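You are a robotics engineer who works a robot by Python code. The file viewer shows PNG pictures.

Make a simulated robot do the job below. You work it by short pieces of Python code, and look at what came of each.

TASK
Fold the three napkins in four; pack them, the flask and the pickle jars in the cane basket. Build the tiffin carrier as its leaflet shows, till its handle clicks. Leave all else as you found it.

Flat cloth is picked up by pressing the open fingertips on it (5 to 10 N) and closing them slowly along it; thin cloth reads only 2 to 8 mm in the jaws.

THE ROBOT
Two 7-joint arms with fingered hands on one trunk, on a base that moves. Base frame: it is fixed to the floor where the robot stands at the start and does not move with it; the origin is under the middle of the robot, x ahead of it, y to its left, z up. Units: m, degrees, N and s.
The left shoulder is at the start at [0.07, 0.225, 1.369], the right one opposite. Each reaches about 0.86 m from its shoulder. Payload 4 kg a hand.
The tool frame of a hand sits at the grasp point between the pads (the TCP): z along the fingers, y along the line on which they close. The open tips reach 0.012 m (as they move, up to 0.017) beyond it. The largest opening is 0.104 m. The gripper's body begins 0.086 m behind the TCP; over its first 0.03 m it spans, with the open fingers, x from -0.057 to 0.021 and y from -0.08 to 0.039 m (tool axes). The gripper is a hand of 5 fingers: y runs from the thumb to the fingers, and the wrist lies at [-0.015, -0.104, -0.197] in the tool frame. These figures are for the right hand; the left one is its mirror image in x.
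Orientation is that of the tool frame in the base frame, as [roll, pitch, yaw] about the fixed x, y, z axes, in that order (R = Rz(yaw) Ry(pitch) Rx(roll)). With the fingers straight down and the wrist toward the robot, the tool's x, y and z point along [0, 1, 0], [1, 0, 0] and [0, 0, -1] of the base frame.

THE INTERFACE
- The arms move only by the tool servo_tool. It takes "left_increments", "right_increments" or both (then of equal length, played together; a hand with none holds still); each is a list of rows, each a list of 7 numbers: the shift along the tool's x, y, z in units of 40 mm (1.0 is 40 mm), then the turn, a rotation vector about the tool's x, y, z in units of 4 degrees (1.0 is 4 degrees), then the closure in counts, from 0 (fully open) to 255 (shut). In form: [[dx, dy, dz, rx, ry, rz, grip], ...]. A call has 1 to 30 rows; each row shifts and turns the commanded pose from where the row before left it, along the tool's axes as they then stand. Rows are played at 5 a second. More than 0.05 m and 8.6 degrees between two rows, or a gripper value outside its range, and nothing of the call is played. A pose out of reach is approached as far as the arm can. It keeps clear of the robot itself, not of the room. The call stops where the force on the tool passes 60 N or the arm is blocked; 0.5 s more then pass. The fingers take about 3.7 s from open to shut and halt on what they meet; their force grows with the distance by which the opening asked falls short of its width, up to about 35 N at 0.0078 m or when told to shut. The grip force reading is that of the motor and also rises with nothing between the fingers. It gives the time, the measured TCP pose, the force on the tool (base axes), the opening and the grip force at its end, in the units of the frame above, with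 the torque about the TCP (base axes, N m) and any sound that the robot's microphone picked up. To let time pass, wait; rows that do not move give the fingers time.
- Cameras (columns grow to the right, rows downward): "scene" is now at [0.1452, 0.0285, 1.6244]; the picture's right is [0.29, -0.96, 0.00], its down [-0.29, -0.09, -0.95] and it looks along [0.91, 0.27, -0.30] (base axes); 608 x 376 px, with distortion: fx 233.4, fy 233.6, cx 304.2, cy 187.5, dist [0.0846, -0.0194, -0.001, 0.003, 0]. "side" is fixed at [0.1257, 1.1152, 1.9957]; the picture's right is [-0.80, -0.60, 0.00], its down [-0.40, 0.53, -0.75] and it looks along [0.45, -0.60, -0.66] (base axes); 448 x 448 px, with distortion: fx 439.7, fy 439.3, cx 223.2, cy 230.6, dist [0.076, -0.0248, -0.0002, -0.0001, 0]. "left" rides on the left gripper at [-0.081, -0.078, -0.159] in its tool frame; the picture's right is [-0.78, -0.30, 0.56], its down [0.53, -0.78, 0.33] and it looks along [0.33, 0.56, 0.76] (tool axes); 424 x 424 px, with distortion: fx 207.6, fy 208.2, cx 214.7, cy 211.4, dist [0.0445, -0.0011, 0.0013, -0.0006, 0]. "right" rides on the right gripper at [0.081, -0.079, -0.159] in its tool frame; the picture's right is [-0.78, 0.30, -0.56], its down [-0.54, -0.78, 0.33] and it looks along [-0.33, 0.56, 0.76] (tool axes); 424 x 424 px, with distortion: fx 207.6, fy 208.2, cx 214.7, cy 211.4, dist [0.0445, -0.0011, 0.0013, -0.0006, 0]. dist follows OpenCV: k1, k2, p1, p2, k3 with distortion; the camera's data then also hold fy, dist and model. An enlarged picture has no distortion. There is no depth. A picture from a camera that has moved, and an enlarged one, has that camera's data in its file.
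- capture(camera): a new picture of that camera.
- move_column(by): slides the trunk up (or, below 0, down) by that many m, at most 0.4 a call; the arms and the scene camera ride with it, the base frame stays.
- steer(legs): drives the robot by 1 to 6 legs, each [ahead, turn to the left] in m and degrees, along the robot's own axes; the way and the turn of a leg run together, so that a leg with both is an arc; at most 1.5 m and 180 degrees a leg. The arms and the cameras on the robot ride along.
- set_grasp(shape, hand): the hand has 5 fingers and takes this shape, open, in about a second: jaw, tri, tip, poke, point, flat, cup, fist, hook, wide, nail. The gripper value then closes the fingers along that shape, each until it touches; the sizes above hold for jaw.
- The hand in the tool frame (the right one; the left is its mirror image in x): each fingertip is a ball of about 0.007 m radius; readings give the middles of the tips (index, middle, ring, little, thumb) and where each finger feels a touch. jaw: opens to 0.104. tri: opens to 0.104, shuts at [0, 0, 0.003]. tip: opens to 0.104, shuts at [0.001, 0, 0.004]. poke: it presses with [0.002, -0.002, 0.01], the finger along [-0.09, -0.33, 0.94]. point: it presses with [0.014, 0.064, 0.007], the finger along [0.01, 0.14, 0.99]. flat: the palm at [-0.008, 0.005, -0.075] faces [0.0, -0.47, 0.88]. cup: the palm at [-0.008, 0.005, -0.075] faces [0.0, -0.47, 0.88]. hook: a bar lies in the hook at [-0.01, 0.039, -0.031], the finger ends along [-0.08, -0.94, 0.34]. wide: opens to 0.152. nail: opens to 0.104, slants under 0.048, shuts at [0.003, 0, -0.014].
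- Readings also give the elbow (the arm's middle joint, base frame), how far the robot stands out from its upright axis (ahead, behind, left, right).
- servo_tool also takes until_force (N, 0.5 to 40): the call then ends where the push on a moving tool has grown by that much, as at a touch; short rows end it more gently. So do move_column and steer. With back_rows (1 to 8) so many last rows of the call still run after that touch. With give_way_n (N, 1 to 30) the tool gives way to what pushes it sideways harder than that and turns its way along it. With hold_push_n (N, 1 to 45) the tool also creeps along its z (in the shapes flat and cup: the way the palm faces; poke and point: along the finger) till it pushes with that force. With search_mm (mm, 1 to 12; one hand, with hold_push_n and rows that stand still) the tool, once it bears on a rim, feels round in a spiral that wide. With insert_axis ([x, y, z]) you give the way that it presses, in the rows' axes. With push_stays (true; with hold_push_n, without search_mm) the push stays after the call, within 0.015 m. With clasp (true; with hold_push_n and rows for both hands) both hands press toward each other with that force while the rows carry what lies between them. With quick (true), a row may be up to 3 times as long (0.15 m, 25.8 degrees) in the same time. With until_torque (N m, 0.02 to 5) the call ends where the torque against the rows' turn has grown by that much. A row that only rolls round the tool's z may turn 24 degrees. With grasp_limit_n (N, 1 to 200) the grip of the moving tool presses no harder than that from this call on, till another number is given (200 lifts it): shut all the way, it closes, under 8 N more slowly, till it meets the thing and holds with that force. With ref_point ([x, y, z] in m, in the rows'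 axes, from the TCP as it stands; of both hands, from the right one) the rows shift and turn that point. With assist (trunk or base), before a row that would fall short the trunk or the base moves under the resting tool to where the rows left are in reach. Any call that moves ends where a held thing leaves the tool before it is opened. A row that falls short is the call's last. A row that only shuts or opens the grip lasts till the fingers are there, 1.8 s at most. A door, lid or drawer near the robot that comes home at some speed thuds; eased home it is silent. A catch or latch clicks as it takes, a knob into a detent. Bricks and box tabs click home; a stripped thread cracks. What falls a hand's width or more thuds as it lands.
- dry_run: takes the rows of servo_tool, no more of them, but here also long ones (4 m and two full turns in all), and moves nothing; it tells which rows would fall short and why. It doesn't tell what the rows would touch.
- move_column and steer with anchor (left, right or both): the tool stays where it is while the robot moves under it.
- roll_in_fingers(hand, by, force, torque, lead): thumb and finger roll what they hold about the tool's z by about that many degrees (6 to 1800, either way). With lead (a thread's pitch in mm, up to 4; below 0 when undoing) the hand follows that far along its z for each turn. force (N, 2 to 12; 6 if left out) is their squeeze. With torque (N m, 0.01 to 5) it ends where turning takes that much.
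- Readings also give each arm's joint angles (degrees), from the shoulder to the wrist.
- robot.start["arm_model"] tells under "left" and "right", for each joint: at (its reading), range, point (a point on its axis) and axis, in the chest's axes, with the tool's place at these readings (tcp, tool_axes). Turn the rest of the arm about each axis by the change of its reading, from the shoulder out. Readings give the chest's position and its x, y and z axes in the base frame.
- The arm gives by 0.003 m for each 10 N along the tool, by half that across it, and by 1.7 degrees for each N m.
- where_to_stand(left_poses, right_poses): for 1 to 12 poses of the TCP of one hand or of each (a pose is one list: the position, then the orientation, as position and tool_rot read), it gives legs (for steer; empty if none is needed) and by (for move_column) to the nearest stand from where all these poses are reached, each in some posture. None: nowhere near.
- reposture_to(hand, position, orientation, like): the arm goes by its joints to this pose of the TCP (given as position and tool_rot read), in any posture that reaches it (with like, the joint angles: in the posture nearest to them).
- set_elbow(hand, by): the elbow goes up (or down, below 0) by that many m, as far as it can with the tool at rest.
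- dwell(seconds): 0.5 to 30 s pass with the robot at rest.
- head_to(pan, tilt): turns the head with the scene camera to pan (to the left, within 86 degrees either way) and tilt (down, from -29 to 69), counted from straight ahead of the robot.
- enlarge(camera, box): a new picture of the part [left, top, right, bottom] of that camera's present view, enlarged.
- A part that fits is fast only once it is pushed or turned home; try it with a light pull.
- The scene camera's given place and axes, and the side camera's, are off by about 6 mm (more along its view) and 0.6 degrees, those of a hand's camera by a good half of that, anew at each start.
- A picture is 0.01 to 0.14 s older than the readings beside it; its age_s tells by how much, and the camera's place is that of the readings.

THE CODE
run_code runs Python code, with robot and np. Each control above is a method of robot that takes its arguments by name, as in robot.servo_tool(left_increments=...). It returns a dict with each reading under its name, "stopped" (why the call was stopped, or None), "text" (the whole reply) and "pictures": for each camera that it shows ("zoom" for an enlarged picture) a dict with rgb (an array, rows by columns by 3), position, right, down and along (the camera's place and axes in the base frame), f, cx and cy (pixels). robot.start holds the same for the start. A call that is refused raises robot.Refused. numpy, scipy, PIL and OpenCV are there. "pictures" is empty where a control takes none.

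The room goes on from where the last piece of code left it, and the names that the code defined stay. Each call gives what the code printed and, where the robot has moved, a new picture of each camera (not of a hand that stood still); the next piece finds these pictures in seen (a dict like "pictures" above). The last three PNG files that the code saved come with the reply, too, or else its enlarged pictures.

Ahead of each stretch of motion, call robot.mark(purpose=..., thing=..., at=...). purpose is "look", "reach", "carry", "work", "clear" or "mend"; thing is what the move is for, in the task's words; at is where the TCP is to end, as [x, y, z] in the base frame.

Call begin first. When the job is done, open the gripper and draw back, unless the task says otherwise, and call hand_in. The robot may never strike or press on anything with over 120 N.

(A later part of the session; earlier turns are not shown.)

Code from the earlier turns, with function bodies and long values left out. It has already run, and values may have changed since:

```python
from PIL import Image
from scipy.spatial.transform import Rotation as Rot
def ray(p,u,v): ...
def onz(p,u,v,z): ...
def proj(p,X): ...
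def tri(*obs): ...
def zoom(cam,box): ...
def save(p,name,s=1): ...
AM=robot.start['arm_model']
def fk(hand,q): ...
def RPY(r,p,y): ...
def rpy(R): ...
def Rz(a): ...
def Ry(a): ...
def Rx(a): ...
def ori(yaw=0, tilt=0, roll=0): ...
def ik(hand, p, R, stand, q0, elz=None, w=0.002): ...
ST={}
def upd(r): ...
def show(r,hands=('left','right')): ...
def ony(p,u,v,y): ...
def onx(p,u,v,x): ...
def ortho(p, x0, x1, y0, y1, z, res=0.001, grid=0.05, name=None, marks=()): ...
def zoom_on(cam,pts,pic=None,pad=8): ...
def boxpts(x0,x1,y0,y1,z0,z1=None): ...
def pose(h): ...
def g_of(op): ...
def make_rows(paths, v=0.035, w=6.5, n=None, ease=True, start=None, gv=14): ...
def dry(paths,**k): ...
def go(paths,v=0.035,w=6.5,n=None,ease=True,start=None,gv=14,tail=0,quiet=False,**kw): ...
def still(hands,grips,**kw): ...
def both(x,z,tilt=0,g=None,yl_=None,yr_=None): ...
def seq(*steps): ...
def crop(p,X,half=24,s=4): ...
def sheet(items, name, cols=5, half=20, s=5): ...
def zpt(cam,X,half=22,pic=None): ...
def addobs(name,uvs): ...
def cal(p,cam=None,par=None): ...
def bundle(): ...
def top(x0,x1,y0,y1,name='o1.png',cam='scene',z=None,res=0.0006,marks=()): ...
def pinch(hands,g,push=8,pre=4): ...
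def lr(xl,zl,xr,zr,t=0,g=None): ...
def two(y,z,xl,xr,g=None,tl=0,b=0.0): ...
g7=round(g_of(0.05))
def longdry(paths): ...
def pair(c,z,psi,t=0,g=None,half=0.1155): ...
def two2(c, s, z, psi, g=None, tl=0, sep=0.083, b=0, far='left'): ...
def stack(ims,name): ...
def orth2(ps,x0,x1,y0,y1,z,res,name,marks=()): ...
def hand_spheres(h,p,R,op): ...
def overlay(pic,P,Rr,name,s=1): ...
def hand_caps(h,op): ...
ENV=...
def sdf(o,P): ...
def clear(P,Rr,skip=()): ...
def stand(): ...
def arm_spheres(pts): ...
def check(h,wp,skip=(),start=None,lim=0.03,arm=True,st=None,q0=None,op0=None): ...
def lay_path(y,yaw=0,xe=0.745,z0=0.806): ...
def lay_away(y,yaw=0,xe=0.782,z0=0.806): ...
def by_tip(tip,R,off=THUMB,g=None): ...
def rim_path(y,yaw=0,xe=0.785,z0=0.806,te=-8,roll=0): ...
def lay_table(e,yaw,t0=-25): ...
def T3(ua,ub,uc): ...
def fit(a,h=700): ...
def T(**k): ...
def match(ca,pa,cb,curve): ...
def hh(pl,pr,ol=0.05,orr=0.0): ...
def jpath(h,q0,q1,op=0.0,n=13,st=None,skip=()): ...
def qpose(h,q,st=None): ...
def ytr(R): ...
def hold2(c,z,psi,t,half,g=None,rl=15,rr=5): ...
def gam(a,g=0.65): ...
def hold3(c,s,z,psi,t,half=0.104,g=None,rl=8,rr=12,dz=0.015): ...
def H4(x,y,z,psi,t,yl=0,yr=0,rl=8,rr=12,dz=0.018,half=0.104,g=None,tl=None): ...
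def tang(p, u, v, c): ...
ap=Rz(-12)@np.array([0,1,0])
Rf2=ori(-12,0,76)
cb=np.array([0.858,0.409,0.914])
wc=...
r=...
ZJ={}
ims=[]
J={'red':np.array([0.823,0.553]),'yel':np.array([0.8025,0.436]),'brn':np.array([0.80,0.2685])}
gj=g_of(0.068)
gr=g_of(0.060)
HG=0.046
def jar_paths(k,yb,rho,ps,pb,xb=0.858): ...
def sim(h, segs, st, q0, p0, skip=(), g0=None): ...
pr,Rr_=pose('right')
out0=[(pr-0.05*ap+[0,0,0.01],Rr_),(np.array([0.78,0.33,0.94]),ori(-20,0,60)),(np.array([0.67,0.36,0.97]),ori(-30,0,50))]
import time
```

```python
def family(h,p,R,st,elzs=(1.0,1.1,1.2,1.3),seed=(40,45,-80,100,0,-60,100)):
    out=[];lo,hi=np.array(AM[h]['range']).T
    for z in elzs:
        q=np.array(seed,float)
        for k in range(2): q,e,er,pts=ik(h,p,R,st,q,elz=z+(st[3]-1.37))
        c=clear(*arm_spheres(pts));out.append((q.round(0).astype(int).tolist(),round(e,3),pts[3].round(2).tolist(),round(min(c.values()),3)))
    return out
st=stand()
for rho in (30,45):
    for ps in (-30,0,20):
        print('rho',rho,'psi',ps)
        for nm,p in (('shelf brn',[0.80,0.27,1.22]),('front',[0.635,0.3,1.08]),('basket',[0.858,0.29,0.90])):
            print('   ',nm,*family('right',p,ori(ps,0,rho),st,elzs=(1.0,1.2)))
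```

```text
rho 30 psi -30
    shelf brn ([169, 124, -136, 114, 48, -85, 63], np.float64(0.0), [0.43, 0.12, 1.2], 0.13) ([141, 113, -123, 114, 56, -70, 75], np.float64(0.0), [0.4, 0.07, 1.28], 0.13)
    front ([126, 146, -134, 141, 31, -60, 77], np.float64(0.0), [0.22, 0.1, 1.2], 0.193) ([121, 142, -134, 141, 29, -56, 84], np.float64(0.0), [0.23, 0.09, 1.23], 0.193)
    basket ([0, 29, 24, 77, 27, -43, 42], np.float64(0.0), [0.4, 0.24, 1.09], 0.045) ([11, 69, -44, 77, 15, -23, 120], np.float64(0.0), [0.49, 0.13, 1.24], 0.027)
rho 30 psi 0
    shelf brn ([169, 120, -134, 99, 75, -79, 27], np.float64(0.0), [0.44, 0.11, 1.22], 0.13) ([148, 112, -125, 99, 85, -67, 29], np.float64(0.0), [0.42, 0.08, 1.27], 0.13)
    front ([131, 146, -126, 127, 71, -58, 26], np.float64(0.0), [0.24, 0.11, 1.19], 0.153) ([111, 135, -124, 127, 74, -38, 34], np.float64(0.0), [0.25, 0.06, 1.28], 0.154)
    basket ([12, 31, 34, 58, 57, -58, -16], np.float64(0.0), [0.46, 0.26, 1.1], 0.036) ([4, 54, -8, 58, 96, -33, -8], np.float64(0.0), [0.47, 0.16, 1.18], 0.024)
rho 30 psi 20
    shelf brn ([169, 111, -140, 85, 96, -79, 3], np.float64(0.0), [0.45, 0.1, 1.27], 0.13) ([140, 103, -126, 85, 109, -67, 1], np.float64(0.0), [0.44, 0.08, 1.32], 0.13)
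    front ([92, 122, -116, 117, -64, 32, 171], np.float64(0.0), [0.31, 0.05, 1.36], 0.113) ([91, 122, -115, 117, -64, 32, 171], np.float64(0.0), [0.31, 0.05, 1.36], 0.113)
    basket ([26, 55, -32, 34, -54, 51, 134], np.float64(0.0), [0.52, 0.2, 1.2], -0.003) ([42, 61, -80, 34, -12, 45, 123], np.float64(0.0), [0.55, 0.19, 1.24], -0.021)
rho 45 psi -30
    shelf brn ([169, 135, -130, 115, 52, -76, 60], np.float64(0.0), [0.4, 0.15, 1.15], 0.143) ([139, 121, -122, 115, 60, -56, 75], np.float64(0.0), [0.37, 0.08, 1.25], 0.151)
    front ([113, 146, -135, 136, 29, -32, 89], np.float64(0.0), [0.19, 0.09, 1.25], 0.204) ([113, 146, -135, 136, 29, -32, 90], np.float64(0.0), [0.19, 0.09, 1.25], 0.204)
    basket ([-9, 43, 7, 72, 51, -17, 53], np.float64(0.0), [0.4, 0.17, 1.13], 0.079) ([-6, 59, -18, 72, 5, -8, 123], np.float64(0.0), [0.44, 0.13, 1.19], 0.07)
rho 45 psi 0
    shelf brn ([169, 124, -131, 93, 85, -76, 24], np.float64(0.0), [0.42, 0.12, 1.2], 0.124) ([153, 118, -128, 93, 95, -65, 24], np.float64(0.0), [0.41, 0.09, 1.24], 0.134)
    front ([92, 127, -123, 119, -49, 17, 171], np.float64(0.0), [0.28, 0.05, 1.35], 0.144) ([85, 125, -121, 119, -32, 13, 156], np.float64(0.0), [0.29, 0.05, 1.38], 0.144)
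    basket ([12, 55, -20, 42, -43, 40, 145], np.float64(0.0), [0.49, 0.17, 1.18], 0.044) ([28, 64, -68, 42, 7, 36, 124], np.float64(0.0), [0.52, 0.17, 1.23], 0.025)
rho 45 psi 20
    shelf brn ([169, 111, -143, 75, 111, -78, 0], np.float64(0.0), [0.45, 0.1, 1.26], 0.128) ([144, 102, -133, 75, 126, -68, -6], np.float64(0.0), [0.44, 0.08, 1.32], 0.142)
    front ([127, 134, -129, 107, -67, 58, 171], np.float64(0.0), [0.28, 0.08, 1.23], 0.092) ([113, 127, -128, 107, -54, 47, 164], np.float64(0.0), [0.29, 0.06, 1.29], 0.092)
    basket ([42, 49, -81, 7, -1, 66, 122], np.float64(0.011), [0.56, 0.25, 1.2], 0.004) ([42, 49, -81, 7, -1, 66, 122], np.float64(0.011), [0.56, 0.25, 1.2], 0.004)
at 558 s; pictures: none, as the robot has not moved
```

```python
print(stand(),ST['robot x, y, heading'])
for st in ((0.1346,0.5383,0,1.20),(0.1346,0.5383,0,1.28),(0.1346,0.5383,8,1.24)):
  print('STAND',st)
  for rho,ps in ((30,-30),(40,-40)):
        print('rho',rho,'psi',ps)
        for nm,p in (('shelf brn',[0.80,0.27,1.22]),('shelf red',[0.823,0.553,1.22]),('front',[0.635,0.3,1.08]),('basket',[0.858,0.29,0.90]),('basket low',[0.858,0.23,0.85])):
            print('   ',nm,*[(a,float(b),c,d) for a,b,c,d in family('right',p,ori(ps,0,rho),st,elzs=(1.1,1.25),seed=(40,30,-40,100,0,-60,80))])
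```

```text
(0.1335, 0.5385, np.float64(29.32841431087163), 1.3707) [0.1346, 0.5383, 29.1]
STAND (0.1346, 0.5383, 0, 1.2)
rho 30 psi -30
    shelf brn ([70, 14, 0, 87, 17, -110, 42], 0.0, [0.51, 0.23, 1.11], 0.107) ([71, 23, -11, 87, 29, -106, 51], 0.0, [0.5, 0.19, 1.12], 0.115)
    shelf red ([75, -19, -10, 71, -9, -102, 58], 0.0, [0.51, 0.42, 1.14], 0.106) ([76, -13, -19, 71, 1, -103, 64], 0.0, [0.52, 0.39, 1.14], 0.103)
    front ([34, 27, -1, 133, 32, -114, 63], 0.0, [0.38, 0.16, 0.97], 0.115) ([43, 58, -24, 133, 50, -92, 89], 0.0, [0.34, 0.04, 1.08], 0.193)
    basket ([39, 19, -13, 76, 21, -65, 48], 0.0, [0.42, 0.21, 0.97], 0.045) ([56, 40, -57, 76, 40, -51, 76], 0.0, [0.43, 0.12, 1.06], 0.045)
    basket low ([37, 23, -12, 67, 28, -55, 41], 0.0, [0.4, 0.19, 0.97], 0.093) ([53, 42, -59, 67, 47, -40, 68], 0.0, [0.42, 0.1, 1.06], 0.094)
rho 40 psi -40
    shelf brn ([64, 14, 1, 95, 14, -107, 55], 0.0, [0.5, 0.23, 1.08], 0.111) ([66, 27, -13, 95, 30, -101, 68], 0.0, [0.48, 0.17, 1.1], 0.122)
    shelf red ([69, -19, -13, 79, -14, -100, 70], 0.0, [0.5, 0.43, 1.11], 0.106) ([72, -11, -23, 79, -2, -101, 79], 0.0, [0.52, 0.38, 1.12], 0.102)
    front ([27, 27, 0, 138, 26, -108, 75], 0.0, [0.36, 0.16, 0.95], 0.095) ([37, 61, -23, 138, 42, -87, 105], 0.0, [0.32, 0.03, 1.08], 0.21)
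    basket ([34, 21, -15, 81, 17, -58, 67], 0.0, [0.4, 0.2, 0.95], 0.069) ([54, 42, -60, 81, 29, -46, 100], 0.0, [0.42, 0.1, 1.06], 0.069)
    basket low ([32, 25, -14, 72, 25, -48, 60], 0.0, [0.38, 0.18, 0.96], 0.077) ([51, 45, -62, 72, 34, -34, 95], 0.0, [0.4, 0.09, 1.05], 0.088)
STAND (0.1346, 0.5383, 0, 1.28)
rho 30 psi -30
    shelf brn ([57, 15, 0, 93, 18, -104, 43], 0.0, [0.48, 0.23, 1.12], 0.123) ([61, 34, -22, 93, 40, -94, 61], 0.0, [0.46, 0.13, 1.16], 0.13)
    shelf red ([63, -16, -15, 78, -8, -98, 60], 0.0, [0.49, 0.41, 1.15], 0.117) ([68, -4, -31, 78, 10, -98, 74], 0.0, [0.52, 0.35, 1.17], 0.115)
    front ([18, 33, -4, 133, 29, -96, 66], 0.0, [0.31, 0.13, 1.02], 0.17) ([32, 64, -32, 133, 40, -77, 94], 0.0, [0.3, 0.02, 1.16], 0.193)
    basket ([36, 20, -20, 67, 23, -52, 51], 0.0, [0.4, 0.21, 1.04], 0.045) ([55, 38, -68, 67, 38, -38, 82], 0.0, [0.43, 0.13, 1.13], 0.043)
    basket low ([37, 23, -18, 54, 32, -41, 39], 0.0, [0.4, 0.19, 1.05], 0.094) ([53, 38, -69, 54, 49, -27, 69], 0.0, [0.43, 0.13, 1.12], 0.086)
rho 40 psi -40
    shelf brn ([52, 15, 1, 100, 16, -99, 56], 0.0, [0.47, 0.23, 1.1], 0.128) ([58, 40, -25, 100, 38, -87, 80], 0.0, [0.43, 0.11, 1.16], 0.148)
    shelf red ([57, -16, -18, 85, -13, -95, 73], 0.0, [0.48, 0.41, 1.13], 0.117) ([66, 0, -37, 85, 8, -96, 91], 0.0, [0.51, 0.33, 1.16], 0.115)
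    front ([11, 35, -4, 137, 22, -89, 81], 0.0, [0.28, 0.13, 1.02], 0.165) ([26, 65, -32, 137, 29, -74, 112], 0.0, [0.28, 0.02, 1.15], 0.21)
    basket ([32, 22, -22, 71, 17, -45, 71], 0.0, [0.38, 0.2, 1.03], 0.069) ([53, 39, -70, 71, 23, -35, 110], 0.0, [0.42, 0.12, 1.12], 0.069)
    basket low ([32, 25, -22, 59, 27, -33, 61], 0.0, [0.38, 0.18, 1.04], 0.088) ([50, 39, -70, 59, 27, -22, 103], 0.0, [0.41, 0.12, 1.11], 0.088)
STAND (0.1346, 0.5383, 8, 1.24)
rho 30 psi -30
    shelf brn ([59, 24, 6, 97, 20, -112, 43], 0.0, [0.52, 0.23, 1.1], 0.102) ([60, 41, -10, 97, 40, -103, 59], 0.0, [0.49, 0.15, 1.13], 0.122)
    shelf red ([66, -9, -11, 85, -8, -106, 58], 0.0, [0.53, 0.42, 1.12], 0.094) ([69, 2, -25, 85, 9, -106, 71], 0.0, [0.55, 0.36, 1.14], 0.089)
    front ([16, 33, 13, 139, 34, -108, 64], 0.0, [0.35, 0.16, 0.98], 0.13) ([9, 67, 2, 139, 47, -84, 91], 0.0, [0.32, 0.03, 1.12], 0.193)
    basket ([29, 29, -10, 80, 24, -60, 53], 0.0, [0.41, 0.19, 1.0], 0.045) ([48, 51, -56, 80, 38, -45, 83], 0.0, [0.44, 0.1, 1.1], 0.045)
    basket low ([27, 32, -8, 70, 32, -50, 45], 0.0, [0.4, 0.17, 1.0], 0.094) ([45, 53, -58, 70, 45, -33, 76], 0.0, [0.43, 0.1, 1.1], 0.09)
rho 40 psi -40
    shelf brn ([54, 23, 8, 104, 18, -108, 56], 0.0, [0.51, 0.23, 1.08], 0.109) ([55, 46, -12, 104, 40, -96, 77], 0.0, [0.47, 0.12, 1.12], 0.132)
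    shelf red ([61, -10, -13, 91, -14, -103, 70], 0.0, [0.52, 0.43, 1.1], 0.098) ([66, 5, -29, 91, 7, -104, 88], 0.0, [0.54, 0.35, 1.12], 0.091)
    front ([8, 34, 14, 143, 28, -99, 77], 0.001, [0.32, 0.15, 0.97], 0.122) ([-1, 67, 6, 143, 37, -80, 107], 0.001, [0.3, 0.03, 1.11], 0.209)
    basket ([24, 30, -12, 84, 19, -53, 72], 0.0, [0.39, 0.18, 0.99], 0.069) ([44, 53, -57, 84, 24, -42, 108], 0.0, [0.42, 0.1, 1.09], 0.069)
    basket low ([22, 34, -10, 74, 27, -41, 65], 0.0, [0.38, 0.16, 0.99], 0.085) ([41, 54, -58, 74, 27, -29, 105], 0.0, [0.41, 0.09, 1.09], 0.088)
at 558 s; pictures: none, as the robot has not moved
```

```python
print(ST['left_joint angles'],ST['left_position'])
def body2w(x,y,z,st=None):
    b=st or ST['robot x, y, heading'];v=Rz(b[2])@np.array([x,y,0]);return np.array([b[0]+v[0],b[1]+v[1],z])
hd=ST['robot x, y, heading'][2]
pr,Rr_=pose('right')
trR=(body2w(0.39,-0.28,1.02),ori(hd-25,0,25),gj)
trL=(body2w(0.41,0.27,1.02),ori(hd-20,5,0),g_of(0.07))
print(trR[0],trL[0])
for mid in (ori(-5,0,30),ori(-15,-10,25),ori(10,0,30)):
    wr=[(pr-0.05*ap+[0,0,0.012],ori(-12,0,66)),(np.array([0.76,0.335,0.93]),mid),(np.array([0.655,0.385,0.965]),ori(0,0,22)),trR]
    best,w,qs,_,_=sim('right',[([a],0.075,()) for a in wr],stand(),ST['right_joint angles'],pose('right'),skip=('table',))
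    print({k:v for k,v in best.items() if v[0]<0.03},round(w,4),qs)
for mid,mid2 in ((ori(-5,25),ori(10,20)),(ori(0,35),ori(15,25)),(ori(-15,30,-15),ori(5,25,-5))):
    wl=[(np.array([0.46,1.05,0.96]),mid),(np.array([0.42,1.01,0.98]),mid2),trL]
    best,w,qs,_,_=sim('left',[([a],0.075,()) for a in wl],stand(),ST['left_joint angles'],pose('left'))
    print({k:v for k,v in best.items() if v[0]<0.05},round(w,4),qs)
```

```text
[43.6, 53.7, -56.8, 67.8, -67.9, 65.3, 94.0] [0.4298, 1.0845, 0.9498]
[0.6115 0.4833 1.02  ] [0.3615 0.9736 1.02  ]
{'blue': (0.023, [0.79, 0.34, 0.93]), 'bkB': (0.013, [0.86, 0.4, 0.92]), 'flask': (0.007, [0.86, 0.4, 0.92])} 0.0018 [[49.0, 64.0, -114.0, 58.0, 80.0, 46.0, 92.0], [69.0, 84.0, -123.0, 95.0, 139.0, 15.0, -2.0], [-45.0, 98.0, -13.0, 122.0, 163.0, 35.0, -31.0], [-59.0, 127.0, -2.0, 136.0, 163.0, 53.0, -7.0]]
{'blue': (0.001, [0.76, 0.34, 0.93]), 'bkB': (0.013, [0.86, 0.4, 0.92]), 'flask': (0.007, [0.86, 0.4, 0.92]), 'arm:blue': (0.018, [0.77, 0.34, 0.93])} 0.0067 [[49.0, 64.0, -114.0, 58.0, 80.0, 46.0, 92.0], [91.0, 80.0, -146.0, 94.0, 163.0, 11.0, -15.0], [-46.0, 99.0, -12.0, 122.0, 162.0, 35.0, -29.0], [-59.0, 127.0, -2.0, 136.0, 163.0, 53.0, -7.0]]
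{'blue': (0.022, [0.79, 0.34, 0.93]), 'bkB': (0.013, [0.86, 0.4, 0.92]), 'flask': (0.007, [0.86, 0.4, 0.92]), 'arm:blue': (0.02, [0.76, 0.34, 0.93])} 0.0014 [[49.0, 64.0, -114.0, 58.0, 80.0, 46.0, 92.0], [68.0, 83.0, -121.0, 86.0, 50.0, 11.0, 77.0], [-45.0, 98.0, -13.0, 122.0, 163.0, 35.0, -31.0], [-59.0, 127.0, -2.0, 136.0, 163.0, 53.0, -7.0]]
{} 0.0 [[24.0, 65.0, -56.0, 95.0, -61.0, 6.0, 121.0], [55.0, 73.0, -99.0, 116.0, -20.0, -28.0, 97.0], [71.0, 81.0, -107.0, 131.0, 22.0, -37.0, 63.0]]
{} 0.0 [[1.0, 54.0, -27.0, 95.0, -45.0, 8.0, 92.0], [10.0, 68.0, -51.0, 117.0, -20.0, -30.0, 84.0], [27.0, 80.0, -60.0, 131.0, 27.0, -41.0, 52.0]]
{} 0.0 [[19.0, 56.0, -40.0, 78.0, -40.0, 36.0, 101.0], [23.0, 73.0, -64.0, 112.0, -32.0, -14.0, 103.0], [48.0, 81.0, -83.0, 131.0, 24.0, -39.0, 58.0]]
at 558 s; pictures: none, as the robot has not moved
```

```python
trR=(body2w(0.41,-0.24,1.0),ori(hd-20,3,15),gj)
for mid,mid2 in ((ori(0,0,40),ori(8,0,12)),(ori(-5,0,42),ori(5,3,15)),(ori(0,3,40),ori(12,5,15))):
    wr=[(pr-0.05*ap+[0,0,0.012],ori(-12,0,66),g_of(0.075)),(np.array([0.80,0.335,0.92]),mid),(np.array([0.755,0.345,0.915]),mid2),(np.array([0.655,0.43,0.955]),ori(8,3,12)),trR]
    best,w,qs,_,_=sim('right',[([a],0.075,()) for a in wr],stand(),ST['right_joint angles'],pose('right'),skip=('table',))
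    print({k:v for k,v in best.items() if v[0]<0.035},round(w,4),qs)
print(trR[0])
```

```text
{'blue': (0.025, [0.79, 0.34, 0.92]), 'bkB': (0.013, [0.86, 0.4, 0.92]), 'rodR': (0.018, [0.64, 0.46, 0.97]), 'flask': (0.007, [0.86, 0.4, 0.92]), 'arm:blue': (0.02, [0.77, 0.34, 0.92])} 0.0122 [[49.0, 64.0, -114.0, 58.0, 80.0, 46.0, 92.0], [61.0, 76.0, -119.0, 76.0, 65.0, 21.0, 78.0], [90.0, 77.0, -146.0, 96.0, 163.0, 18.0, -38.0], [88.0, 78.0, -146.0, 123.0, 163.0, 47.0, -43.0], [88.0, 65.0, -146.0, 134.0, 163.0, 63.0, -36.0]]
{'blue': (0.027, [0.8, 0.34, 0.92]), 'bkB': (0.013, [0.86, 0.4, 0.92]), 'rodR': (0.018, [0.64, 0.46, 0.97]), 'flask': (0.007, [0.86, 0.4, 0.92]), 'arm:blue': (0.033, [0.8, 0.34, 0.92])} 0.0122 [[49.0, 64.0, -114.0, 58.0, 80.0, 46.0, 92.0], [57.0, 77.0, -114.0, 78.0, 78.0, 21.0, 68.0], [90.0, 77.0, -146.0, 98.0, 162.0, 22.0, -34.0], [88.0, 78.0, -146.0, 123.0, 163.0, 47.0, -43.0], [88.0, 65.0, -146.0, 134.0, 163.0, 63.0, -36.0]]
{'blue': (0.03, [0.8, 0.34, 0.92]), 'bkB': (0.013, [0.86, 0.4, 0.92]), 'rodR': (0.018, [0.64, 0.46, 0.97]), 'flask': (0.007, [0.86, 0.4, 0.92]), 'arm:blue': (0.031, [0.8, 0.34, 0.92])} 0.0122 [[49.0, 64.0, -114.0, 58.0, 80.0, 46.0, 92.0], [58.0, 77.0, -115.0, 78.0, 76.0, 21.0, 66.0], [84.0, 79.0, -139.0, 96.0, 149.0, 18.0, -29.0], [88.0, 78.0, -146.0, 123.0, 163.0, 47.0, -43.0], [88.0, 65.0, -146.0, 134.0, 163.0, 63.0, -36.0]]
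[0.6096 0.528  1.    ]
at 558 s; pictures: none, as the robot has not moved
```

```python
qa=np.array([49,64,-114,58,80,46,92.]);qb,_,_,_=ik('right',[0.70,0.37,0.93],ori(5,5,12),stand(),[36,76,-81,103,13,-42,102]);print(qb.round(0))
out=jpath('right',qa,qb,op=0.07,n=7,skip=('table',))
print([ytr(R).tolist() for p,R in out])
wr=[(pr-0.05*ap+[0,0,0.012],ori(-12,0,66),g_of(0.075))]+[(p,R) for p,R in out[1:]]+[(np.array([0.635,0.43,0.96]),ori(8,3,12)),trR]
best,w,qs,_,_=sim('right',[([a],0.075,()) for a in wr],stand(),ST['right_joint angles'],pose('right'),skip=('table',))
print({k:v for k,v in best.items() if v[0]<0.035},round(w,4),qs)
```

```text
[ 31.  84. -81. 113.  -6. -36. 121.]
0.0 [0.849 0.362 0.93 ] z [ 0.19  0.9  -0.4 ] y [ 0.98 -0.21  0.01] el [0.55 0.18 1.26] flask 0.022
0.17 [0.785 0.382 0.887] z [-0.01  0.85 -0.52] y [ 0.98 -0.1  -0.18] el [0.54 0.17 1.27] flask 0.001
0.33 [0.729 0.39  0.862] z [-0.18  0.75 -0.63] y [ 0.96 -0.02 -0.29] el [0.53 0.15 1.27] nap -0.019
0.5 [0.689 0.386 0.852] z [-0.27  0.61 -0.75] y [ 0.95  0.02 -0.33] el [0.52 0.14 1.29] nap -0.023
0.67 [0.672 0.377 0.859] z [-0.26  0.45 -0.85] y [ 0.96  0.03 -0.27] el [0.51 0.13 1.3 ] nap -0.011
0.83 [0.678 0.369 0.883] z [-0.14  0.31 -0.94] y [ 0.99  0.05 -0.13] el [0.5  0.11 1.31] bkF 0.015
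1.0 [0.7  0.37 0.93] z [ 0.07  0.21 -0.97] y [0.99 0.07 0.09] el [0.49 0.11 1.33] bkF 0.059
[[-10.0, 2.0, 67.0], [-21.0, -19.0, 56.0], [-20.0, -25.0, 46.0], [-13.0, -24.0, 36.0], [-6.0, -18.0, 26.0], [0.0, -8.0, 18.0], [5.0, 5.0, 12.0]]
{'bkF': (-0.004, [0.67, 0.38, 0.86]), 'bkB': (0.013, [0.86, 0.4, 0.92]), 'bkfloor': (0.008, [0.69, 0.39, 0.85]), 'rodR': (0.028, [0.63, 0.46, 0.97]), 'flask': (-0.003, [0.79, 0.38, 0.89]), 'nap': (-0.024, [0.69, 0.39, 0.85])} 0.0122 [[49.0, 64.0, -114.0, 58.0, 80.0, 46.0, 92.0], [53.0, 66.0, -120.0, 67.0, 72.0, 35.0, 95.0], [57.0, 69.0, -124.0, 76.0, 66.0, 24.0, 93.0], [57.0, 73.0, -120.0, 85.0, 69.0, 9.0, 80.0], [79.0, 71.0, -146.0, 94.0, 135.0, 12.0, 12.0], [83.0, 76.0, -146.0, 103.0, 163.0, 23.0, -28.0], [89.0, 81.0, -146.0, 112.0, 163.0, 37.0, -42.0], [87.0, 80.0, -146.0, 127.0, 163.0, 50.0, -45.0], [88.0, 65.0, -146.0, 134.0, 163.0, 63.0, -36.0]]
at 558 s; pictures: none, as the robot has not moved
```

```python
p,R=pose('right');q=np.array(ST['right_joint angles']);QS={}
for elz in (1.2,1.16,1.12,1.08,1.04,1.0,0.95):
    for k in range(3): q,e,er,pts=ik('right',p,R,stand(),q,elz=elz)
    QS[elz]=q;print(elz,q.round(0),round(e,4),pts[3].round(3))
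wr=[(pr-0.05*ap+[0,0,0.012],ori(-12,0,66),g_of(0.075)),(np.array([0.77,0.34,0.935]),ori(-8,0,48)),(np.array([0.66,0.39,0.96]),ori(0,0,30)),(body2w(0.39,-0.27,1.0),ori(hd-25,0,25),gj)]
for elz in (1.12,1.04,0.95):
    best,w,qs,_,_=sim('right',[([a],0.075,()) for a in wr],stand(),QS[elz],pose('right'),skip=('table',))
    print({k:v for k,v in best.items() if v[0]<0.035},round(w,4),qs)
```

```text
1.2 [  42.   57. -102.   52.   77.   45.   93.] 0.0 [0.547 0.207 1.223]
1.16 [ 31.  57. -80.  52.  62.  39.  97.] 0.0 [0.525 0.194 1.205]
1.12 [ 17.  54. -51.  52.  36.  32. 107.] 0.0 [0.495 0.189 1.176]
1.08 [  9.  47. -25.  52.   1.  29. 125.] 0.0 [0.465 0.198 1.143]
1.04 [  6.  37.  -1.  52. -39.  32. 146.] 0.0 [0.441 0.228 1.109]
1.0 [  8.  25.  24.  52. -74.  43. 157.] 0.0 [0.429 0.281 1.08 ]
0.95 [ 13.  18.  40.  52. -92.  52. 159.] 0.0 [0.434 0.32  1.072]
{'blue': (0.031, [0.78, 0.34, 0.93]), 'bkB': (0.013, [0.86, 0.4, 0.92]), 'flask': (0.007, [0.86, 0.4, 0.92])} 0.0 [[13.0, 62.0, -51.0, 58.0, 37.0, 31.0, 107.0], [-19.0, 74.0, -24.0, 86.0, 55.0, 11.0, 77.0], [-45.0, 56.0, 14.0, 118.0, 32.0, -28.0, 69.0], [-28.0, 48.0, -2.0, 134.0, 17.0, -56.0, 72.0]]
{'blue': (0.031, [0.78, 0.34, 0.93]), 'bkB': (0.013, [0.86, 0.4, 0.92]), 'flask': (0.007, [0.86, 0.4, 0.92])} 0.0036 [[-1.0, 43.0, -0.0, 58.0, -38.0, 31.0, 150.0], [-26.0, 62.0, -3.0, 86.0, -40.0, 9.0, 160.0], [-48.0, 95.0, -11.0, 118.0, -33.0, -29.0, 165.0], [-65.0, 126.0, 3.0, 135.0, -16.0, -54.0, 171.0]]
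{'blue': (0.031, [0.78, 0.34, 0.93]), 'bkB': (0.013, [0.86, 0.4, 0.92]), 'flask': (0.007, [0.86, 0.4, 0.92])} 0.0032 [[8.0, 22.0, 40.0, 58.0, -94.0, 53.0, 164.0], [4.0, 8.0, 56.0, 86.0, -126.0, 71.0, 171.0], [-5.0, -8.0, 51.0, 118.0, -144.0, 81.0, 171.0], [-6.0, -22.0, 38.0, 134.0, -161.0, 85.0, 171.0]]
at 558 s; pictures: none, as the robot has not moved
```

```python
robot.mark(purpose='clear',thing='flask',at=body2w(0.39,-0.27,1.0).tolist())
go({'right':[(pr,Rr_,g_of(0.074))]},gv=40,ease=False,quiet=True,grasp_limit_n=200)
r=go({'right':[(pr-0.052*ap+[0,0,0.013],ori(-12,0,66))]},v=0.02)
r=robot.set_elbow(hand='right',by=-0.06);show(r,('right',))
wr=[(np.array([0.77,0.34,0.935]),ori(-8,0,48)),(np.array([0.66,0.39,0.96]),ori(0,0,30)),(body2w(0.39,-0.27,1.0),ori(hd-25,0,25),gj)]
wl=[(np.array([0.46,1.05,0.96]),ori(-5,25)),(np.array([0.42,1.01,0.98]),ori(10,20)),trL]
best,w,qs,_,_=sim('right',[([a],0.075,()) for a in wr],stand(),ST['right_joint angles'],pose('right'),skip=('table',))
print({k:v for k,v in best.items() if v[0]<0.035},round(w,4),qs)
r=dry({'right':wr,'left':wl})
```

```text
t 562.2 stopped: None | base [0.1346, 0.5383, 29.1] chest z 1.3707
  right [0.8471, 0.3587, 0.9255] [179.7, -66.3, 78.2] F [1.2, -1.4, -1.4] M [0.07, 0.13, 0.25] open 0.0741 gf 0.1 q [48.0, 63.9, -113.3, 57.3, 79.3, 45.8, 92.8] el [0.546, 0.181, 1.257]
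  * right joints allow a turn about the tool's z of [40.0, -30.0]
  * stops so far 2
t 564.1 stopped: None | base [0.1346, 0.5383, 29.1] chest z 1.3706
  right [0.8467, 0.3589, 0.9254] [179.7, -66.2, 78.2] F [-0.4, -0.8, -0.9] M [0.14, 0.07, 0.03] open 0.0741 gf 0.0 q [10.5, 60.6, -45.7, 57.6, 32.4, 30.1, 109.6] el [0.481, 0.154, 1.202]
  * stops so far 2
{'blue': (0.032, [0.78, 0.34, 0.93]), 'flask': (0.021, [0.82, 0.35, 0.93])} 0.0 [[-21.0, 72.0, -19.0, 86.0, 44.0, 9.0, 86.0], [-46.0, 60.0, 12.0, 118.0, 26.0, -26.0, 78.0], [-27.0, 54.0, -5.0, 134.0, 15.0, -55.0, 79.0]]
19 rows: every row is in reach
left fingertips at the last pose, as now bent (base frame): [[0.389, 0.972, 1.018], [0.387, 0.989, 1.018], [0.384, 1.006, 1.021], [0.382, 1.021, 1.034], [0.334, 0.968, 1.015]]
right fingertips at the last pose, as now bent (base frame): [[0.651, 0.501, 1.0], [0.652, 0.486, 0.992], [0.653, 0.469, 0.988], [0.655, 0.45, 0.994], [0.562, 0.489, 0.998]]
at 564 s; pictures: scene, right, side
```

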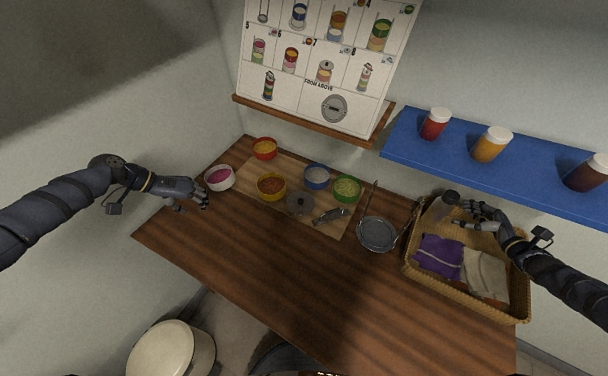

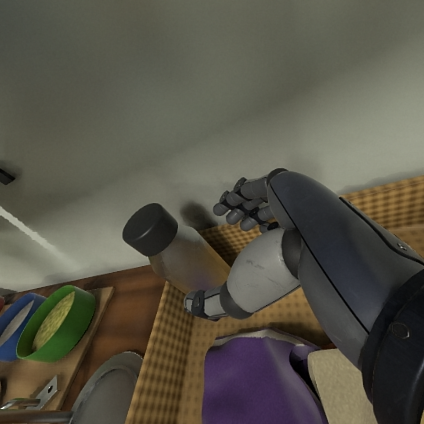

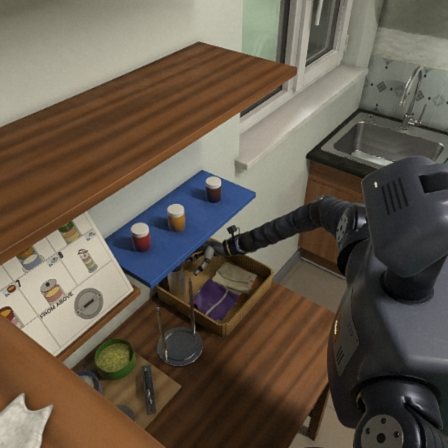

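```python
trR=(body2w(0.35,-0.24,0.975),ori(hd-25,0,25),g7);trL=(body2w(0.39,0.25,1.0),ori(hd-20,5,0),g_of(0.07))
wr=[(np.array([0.77,0.34,0.935]),ori(-8,0,48)),(np.array([0.655,0.39,0.955]),ori(0,0,30)),trR]
wl=[(np.array([0.45,1.04,0.96]),ori(0,35)),(np.array([0.41,0.995,0.975]),ori(15,25)),trL]
for h,wp in (('right',wr),('left',wl)):
    best,w,qs,_,q=sim(h,[([a],0.07,()) for a in wp],stand(),ST[h+'_joint angles'],pose(h),skip=('table',))
    print({k:v for k,v in best.items() if v[0]<0.035},round(w,4),qs,qpose(h,q)[2][3].round(2))
r=dry({'right':wr,'left':wl})
if 'every row' in r['text']:
    r=go({'right':wr,'left':wl});print(r['stands out'])
```

```text
{'blue': (0.032, [0.78, 0.34, 0.93]), 'flask': (0.021, [0.82, 0.35, 0.93])} 0.0 [[-21.0, 72.0, -19.0, 86.0, 44.0, 9.0, 86.0], [-46.0, 59.0, 11.0, 118.0, 25.0, -26.0, 78.0], [-34.0, 44.0, -7.0, 137.0, 5.0, -54.0, 76.0]] [0.31 0.12 1.16]
{} 0.0 [[-2.0, 54.0, -25.0, 97.0, -45.0, 7.0, 91.0], [4.0, 67.0, -46.0, 119.0, -22.0, -31.0, 84.0], [19.0, 77.0, -57.0, 133.0, 18.0, -44.0, 57.0]] [-0.04  1.06  1.29]
20 rows: every row is in reach
left fingertips at the last pose, as now bent (base frame): [[0.382, 0.945, 0.999], [0.379, 0.962, 0.999], [0.376, 0.978, 1.002], [0.375, 0.993, 1.015], [0.327, 0.941, 0.995]]
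right fingertips at the last pose, as now bent (base frame): [[0.601, 0.508, 0.975], [0.602, 0.493, 0.967], [0.603, 0.476, 0.963], [0.606, 0.457, 0.969], [0.513, 0.496, 0.973]]
t 568.6 stopped: None | base [0.1346, 0.5383, 29.1] chest z 1.371
  right [0.5569, 0.4979, 0.976] [-179.9, -25.0, 94.4] F [-0.2, 0.0, -0.5] M [0.09, 0.09, -0.01] open 0.051 gf 0.0 q [-34.6, 41.1, -4.6, 137.0, 6.8, -54.3, 72.0] el [0.301, 0.127, 1.154]
  left [0.3532, 0.9465, 1.0004] [175.1, -0.1, 99.0] F [-0.3, 1.2, -0.4] M [-0.1, 0.06, -0.07] open 0.0689 gf 0.1 q [21.9, 77.0, -60.1, 133.1, 17.9, -43.6, 57.6] el [-0.034, 1.067, 1.29]
  * left joints allow a turn about the tool's z of [20.0, -80.0]
  * right joints allow a turn about the tool's z of [70.0, -320.0]
  * stops so far 2
[0.46, 0.27, 0.61, 0.52]
at 569 s; pictures: scene, right, left, side
```

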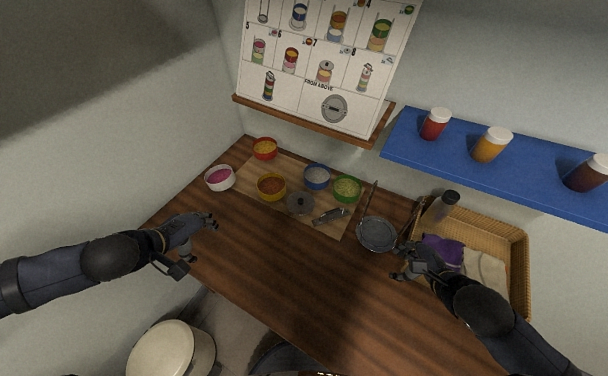

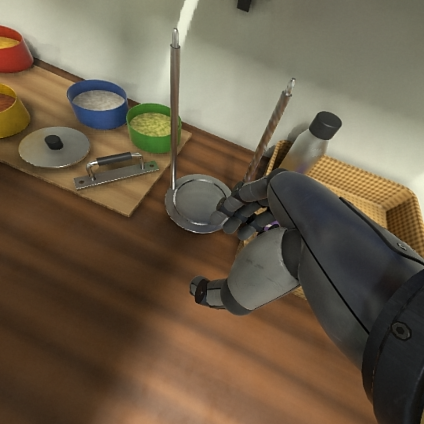

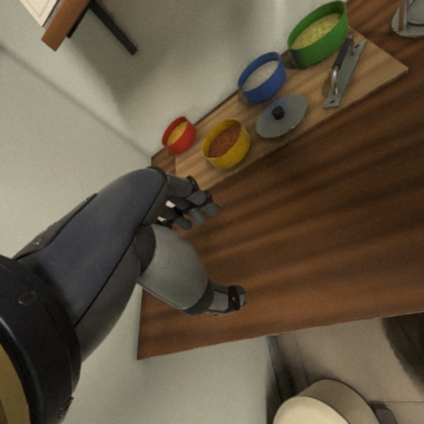

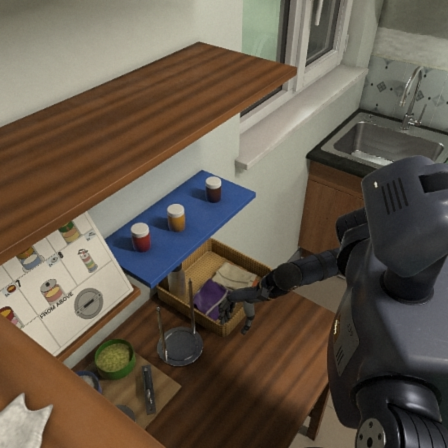

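```python
ps=cal(robot.capture(camera='scene')['pictures']['scene'],'scene');pl_=cal(robot.capture(camera='left')['pictures']['left'],'left')
z1=cal(zoom('scene',[110,280,330,376]),'scene');save(gam(z1['rgb'],0.6),'a.png',2)
z2=cal(zoom('left',[230,300,424,424]),'left');save(gam(z2['rgb'],0.6),'b.png',2)
ortho(pl_,-0.15,0.55,0.55,1.25,0.03,res=0.001,name='c.png')
```

```text
at 569 s; pictures: a.png, b.png, c.png
```

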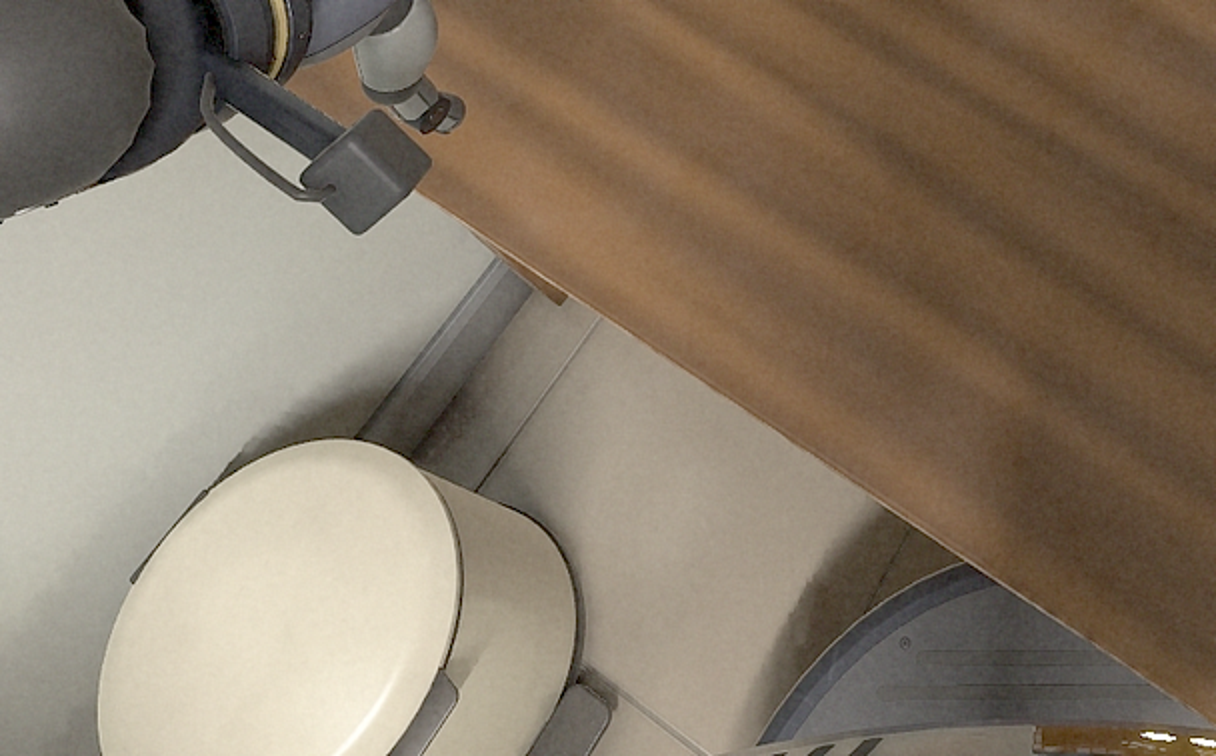

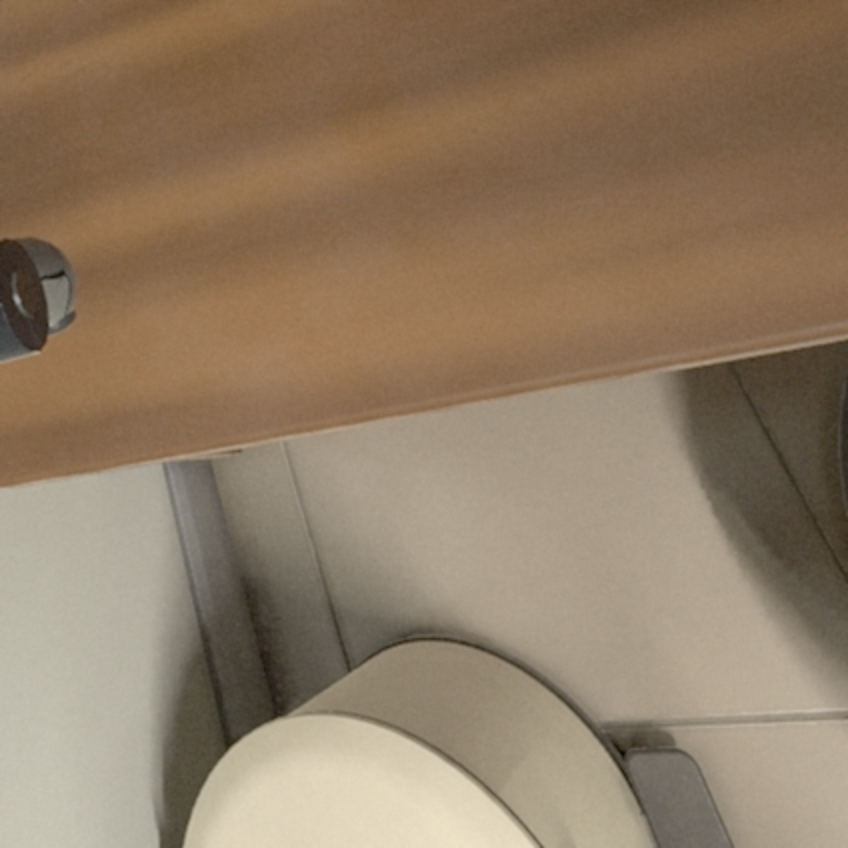

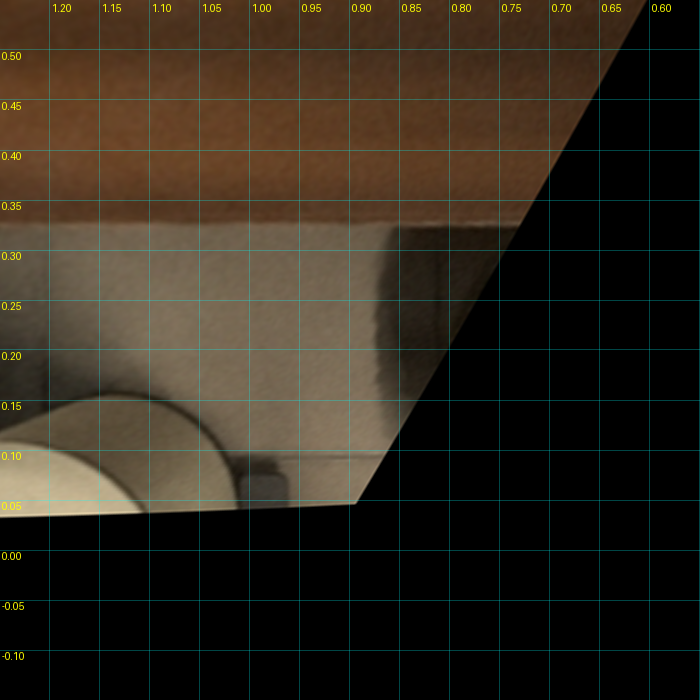

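```python
robot.mark(purpose='reach',thing='pickle jars',at=[0.80,0.2685,1.22])
r=robot.set_elbow(hand='left',by=-0.16);show(r,('left',));print(r['stands out'])
bx,by,hd=ST['robot x, y, heading'];tx,ty=0.168,0.665
a=np.degrees(np.arctan2(ty-by,tx-bx));dist=float(np.hypot(tx-bx,ty-by))
if r['stands out'][2]<0.58:
    r=robot.steer(legs=[[0,float(a-hd)],[dist,0],[0,float(-a)]]);show(r)
```

```text
t 570.5 stopped: None | base [0.1346, 0.5383, 29.1] chest z 1.3708
  left [0.3533, 0.9458, 1.0005] [175.0, 0.0, 99.0] F [-0.5, 0.0, 0.4] M [-0.04, 0.03, 0.0] open 0.0689 gf 0.1 q [-18.1, 42.2, -3.0, 133.1, 32.3, -61.9, 10.8] el [-0.074, 0.933, 1.132]
  * stops so far 2
[0.46, 0.27, 0.52, 0.52]
t 577.3 stopped: None | base [0.1669, 0.6622, -0.7] chest z 1.3707
  left [0.5628, 0.9052, 1.0] [175.0, -0.1, 68.9] F [0.7, 0.2, 1.3] M [0.06, 0.17, -0.12] open 0.0689 gf 0.1 q [-17.9, 42.4, -3.3, 133.0, 32.2, -61.8, 11.0] el [0.187, 1.109, 1.132]
  right [0.513, 0.4151, 0.9759] [-179.8, -25.1, 64.2] F [1.1, 1.0, -0.8] M [0.05, 0.22, 0.11] open 0.051 gf 0.0 q [-34.7, 41.1, -4.5, 137.1, 7.0, -54.1, 71.9] el [0.105, 0.223, 1.154]
  * stops so far 2
at 577 s; pictures: scene, right, left, side
```

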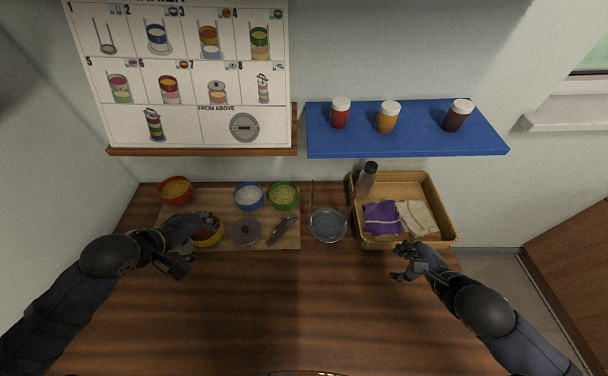

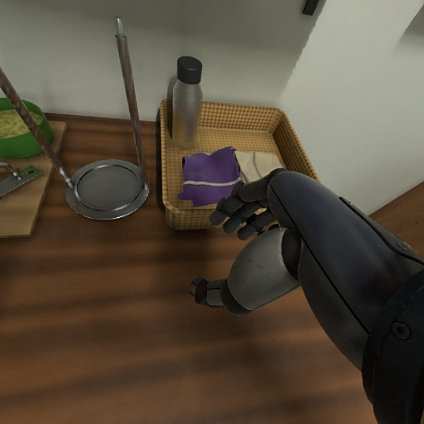

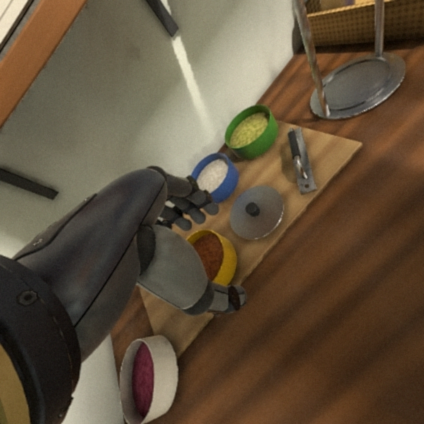

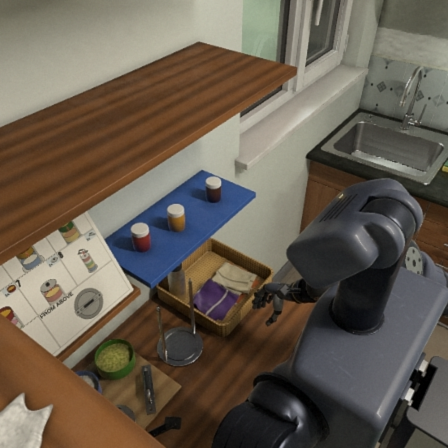

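```python
K2={}
K2['sA']=cal(zoom('scene',[220,170,310,255]),'scene');K2['sB']=cal(zoom('scene',[150,165,240,255]),'scene');K2['sF']=cal(zoom('scene',[295,170,365,250]),'scene')
K2['lA']=cal(zoom('left',[185,95,325,245]),'left');K2['lW']=cal(zoom('left',[105,325,200,424]),'left');K2['rF']=cal(zoom('right',[0,10,170,230]),'right')
def jar_paths(k,yb,rho,ps,pb,xb=0.858,first=False):
    c=J[k];zs=1.173+HG;zb=0.805+HG;Rs=ori(ps,0,rho);Rb=ori(pb,0,rho);a=Rz(ps)@np.array([0,1,0])
    g=np.array([*c,zs])+0.001*a;b=np.array([xb,yb,zb])
    reach=[(np.array([0.625,c[1]*0.5+0.17,1.10]),ori((ps+pb)/2,0,rho),gj),(np.array([0.655,c[1]-0.025,1.245]),Rs,gj),(g-0.05*a+[-0.03,0,0.06],Rs,gj),(g-0.022*a+[0,0,0.03],Rs,gj),(g,Rs,gj)]
    carry=[(g+[-0.005,0,0.018],Rs),(np.array([0.70,c[1]-0.005,zs+0.022]),Rs),(np.array([0.635,c[1]*0.8+yb*0.2,zs-0.02]),Rs),(np.array([0.625,c[1]*0.3+yb*0.7,1.03]),ori((ps+pb)/2,0,rho)),(np.array([0.68,yb,0.935]),Rb),(np.array([0.79,yb-0.012,0.915]),Rb),(b+[-0.004,-0.006,0.05],Rb),(b+[0,-0.001,0.025],Rb),(b+[0,0,0.008],Rb)]
    leave=[(b+[-0.004,-0.012,0.04],Rb,gr),(b+[-0.06,-0.02,0.065],Rb,gr),(np.array([0.67,yb,0.95]),Rb,gj)]
    return reach,carry,b,Rb,leave
ENV0=dict(ENV)
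for dz in (-0.08,-0.13):
    ENV.clear();ENV.update(ENV0);st=list(stand());st[3]+=dz;p0=(pose('right')[0]+[0,0,dz],pose('right')[1]);q=ST['right_joint angles']
    for k,yb,rho,ps,pb in (('brn',0.343,35,-35,-30),('yel',0.287,35,-30,-30),('red',0.232,25,-25,-25)):
        reach,carry,b,Rb,leave=jar_paths(k,yb,rho,ps,pb)
        best,w,qs,p0,q=sim('right',[(reach,0.068,('j'+k,)),(carry+[(b,Rb)],0.048,('j'+k,)),(leave,0.06,('j'+k,))],st,q,p0,skip=('table',))
        ENV['j'+k]=('c',[b[0],b[1]],0.024,0.805,0.871)
        print(dz,k,{k:v for k,v in best.items() if v[0]<0.025},round(w,4),qs)
ENV.clear();ENV.update(ENV0)
```

```text
-0.08 brn {'blue': (0.022, [0.8, 0.27, 1.22]), 'bkB': (0.008, [0.86, 0.34, 0.87]), 'bkfloor': (0.021, [0.86, 0.34, 0.85]), 'flask': (0.016, [0.86, 0.34, 0.86]), 'nap': (0.007, [0.86, 0.34, 0.85])} 0.0 [[-39.0, 118.0, 35.0, 94.0, 90.0, -36.0, 77.0], [32.0, 31.0, -28.0, 61.0, 43.0, -34.0, 45.0], [-6.0, 52.0, -6.0, 116.0, 34.0, -49.0, 71.0]]
-0.08 yel {'blue': (0.022, [0.8, 0.44, 1.22]), 'bkB': (0.008, [0.86, 0.28, 0.87]), 'bkfloor': (0.021, [0.86, 0.29, 0.85]), 'jbrn': (0.014, [0.86, 0.29, 0.86]), 'nap': (0.007, [0.86, 0.29, 0.85])} 0.0 [[59.0, 39.0, -30.0, 104.0, 44.0, -88.0, 76.0], [32.0, 29.0, -14.0, 54.0, 50.0, -37.0, 25.0], [-10.0, 44.0, 9.0, 111.0, 46.0, -52.0, 49.0]]
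-0.08 red {'blue': (0.021, [0.78, 0.21, 0.92]), 'bkB': (0.006, [0.86, 0.23, 0.87]), 'bkR': (-0.006, [0.86, 0.23, 0.85]), 'jyel': (0.017, [0.86, 0.23, 0.85]), 'nap': (0.006, [0.86, 0.23, 0.85])} 0.0 [[74.0, 25.0, -49.0, 93.0, 42.0, -93.0, 79.0], [46.0, 40.0, -47.0, 43.0, 73.0, -32.0, 19.0], [19.0, 83.0, -44.0, 104.0, 53.0, -27.0, 71.0]]
-0.13 brn {'blue': (0.022, [0.8, 0.27, 1.22]), 'bkB': (0.008, [0.86, 0.34, 0.87]), 'bkfloor': (0.021, [0.86, 0.34, 0.85]), 'flask': (0.016, [0.86, 0.34, 0.86]), 'nap': (0.007, [0.86, 0.34, 0.85])} 0.0 [[-35.0, 119.0, 37.0, 91.0, 97.0, -41.0, 72.0], [32.0, 33.0, -25.0, 70.0, 40.0, -42.0, 49.0], [-4.0, 55.0, -2.0, 121.0, 39.0, -55.0, 72.0]]
-0.13 yel {'blue': (0.022, [0.8, 0.44, 1.22]), 'bkB': (0.008, [0.86, 0.28, 0.87]), 'bkfloor': (0.021, [0.86, 0.29, 0.85]), 'jbrn': (0.014, [0.86, 0.29, 0.86]), 'nap': (0.007, [0.86, 0.29, 0.85])} 0.0 [[68.0, 39.0, -32.0, 101.0, 48.0, -92.0, 76.0], [31.0, 30.0, -10.0, 63.0, 45.0, -45.0, 31.0], [-6.0, 43.0, 14.0, 115.0, 47.0, -62.0, 49.0]]
-0.13 red {'blue': (0.021, [0.78, 0.21, 0.92]), 'bkB': (0.006, [0.86, 0.23, 0.87]), 'bkR': (-0.006, [0.86, 0.23, 0.85]), 'jyel': (0.017, [0.86, 0.23, 0.85]), 'nap': (0.006, [0.86, 0.23, 0.85])} 0.0 [[84.0, 26.0, -53.0, 89.0, 48.0, -94.0, 80.0], [50.0, 46.0, -54.0, 53.0, 71.0, -35.0, 30.0], [34.0, 88.0, -55.0, 108.0, 60.0, -30.0, 68.0]]
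at 577 s; pictures: 889_zoom.png, 890_zoom.png, 891_zoom.png
```

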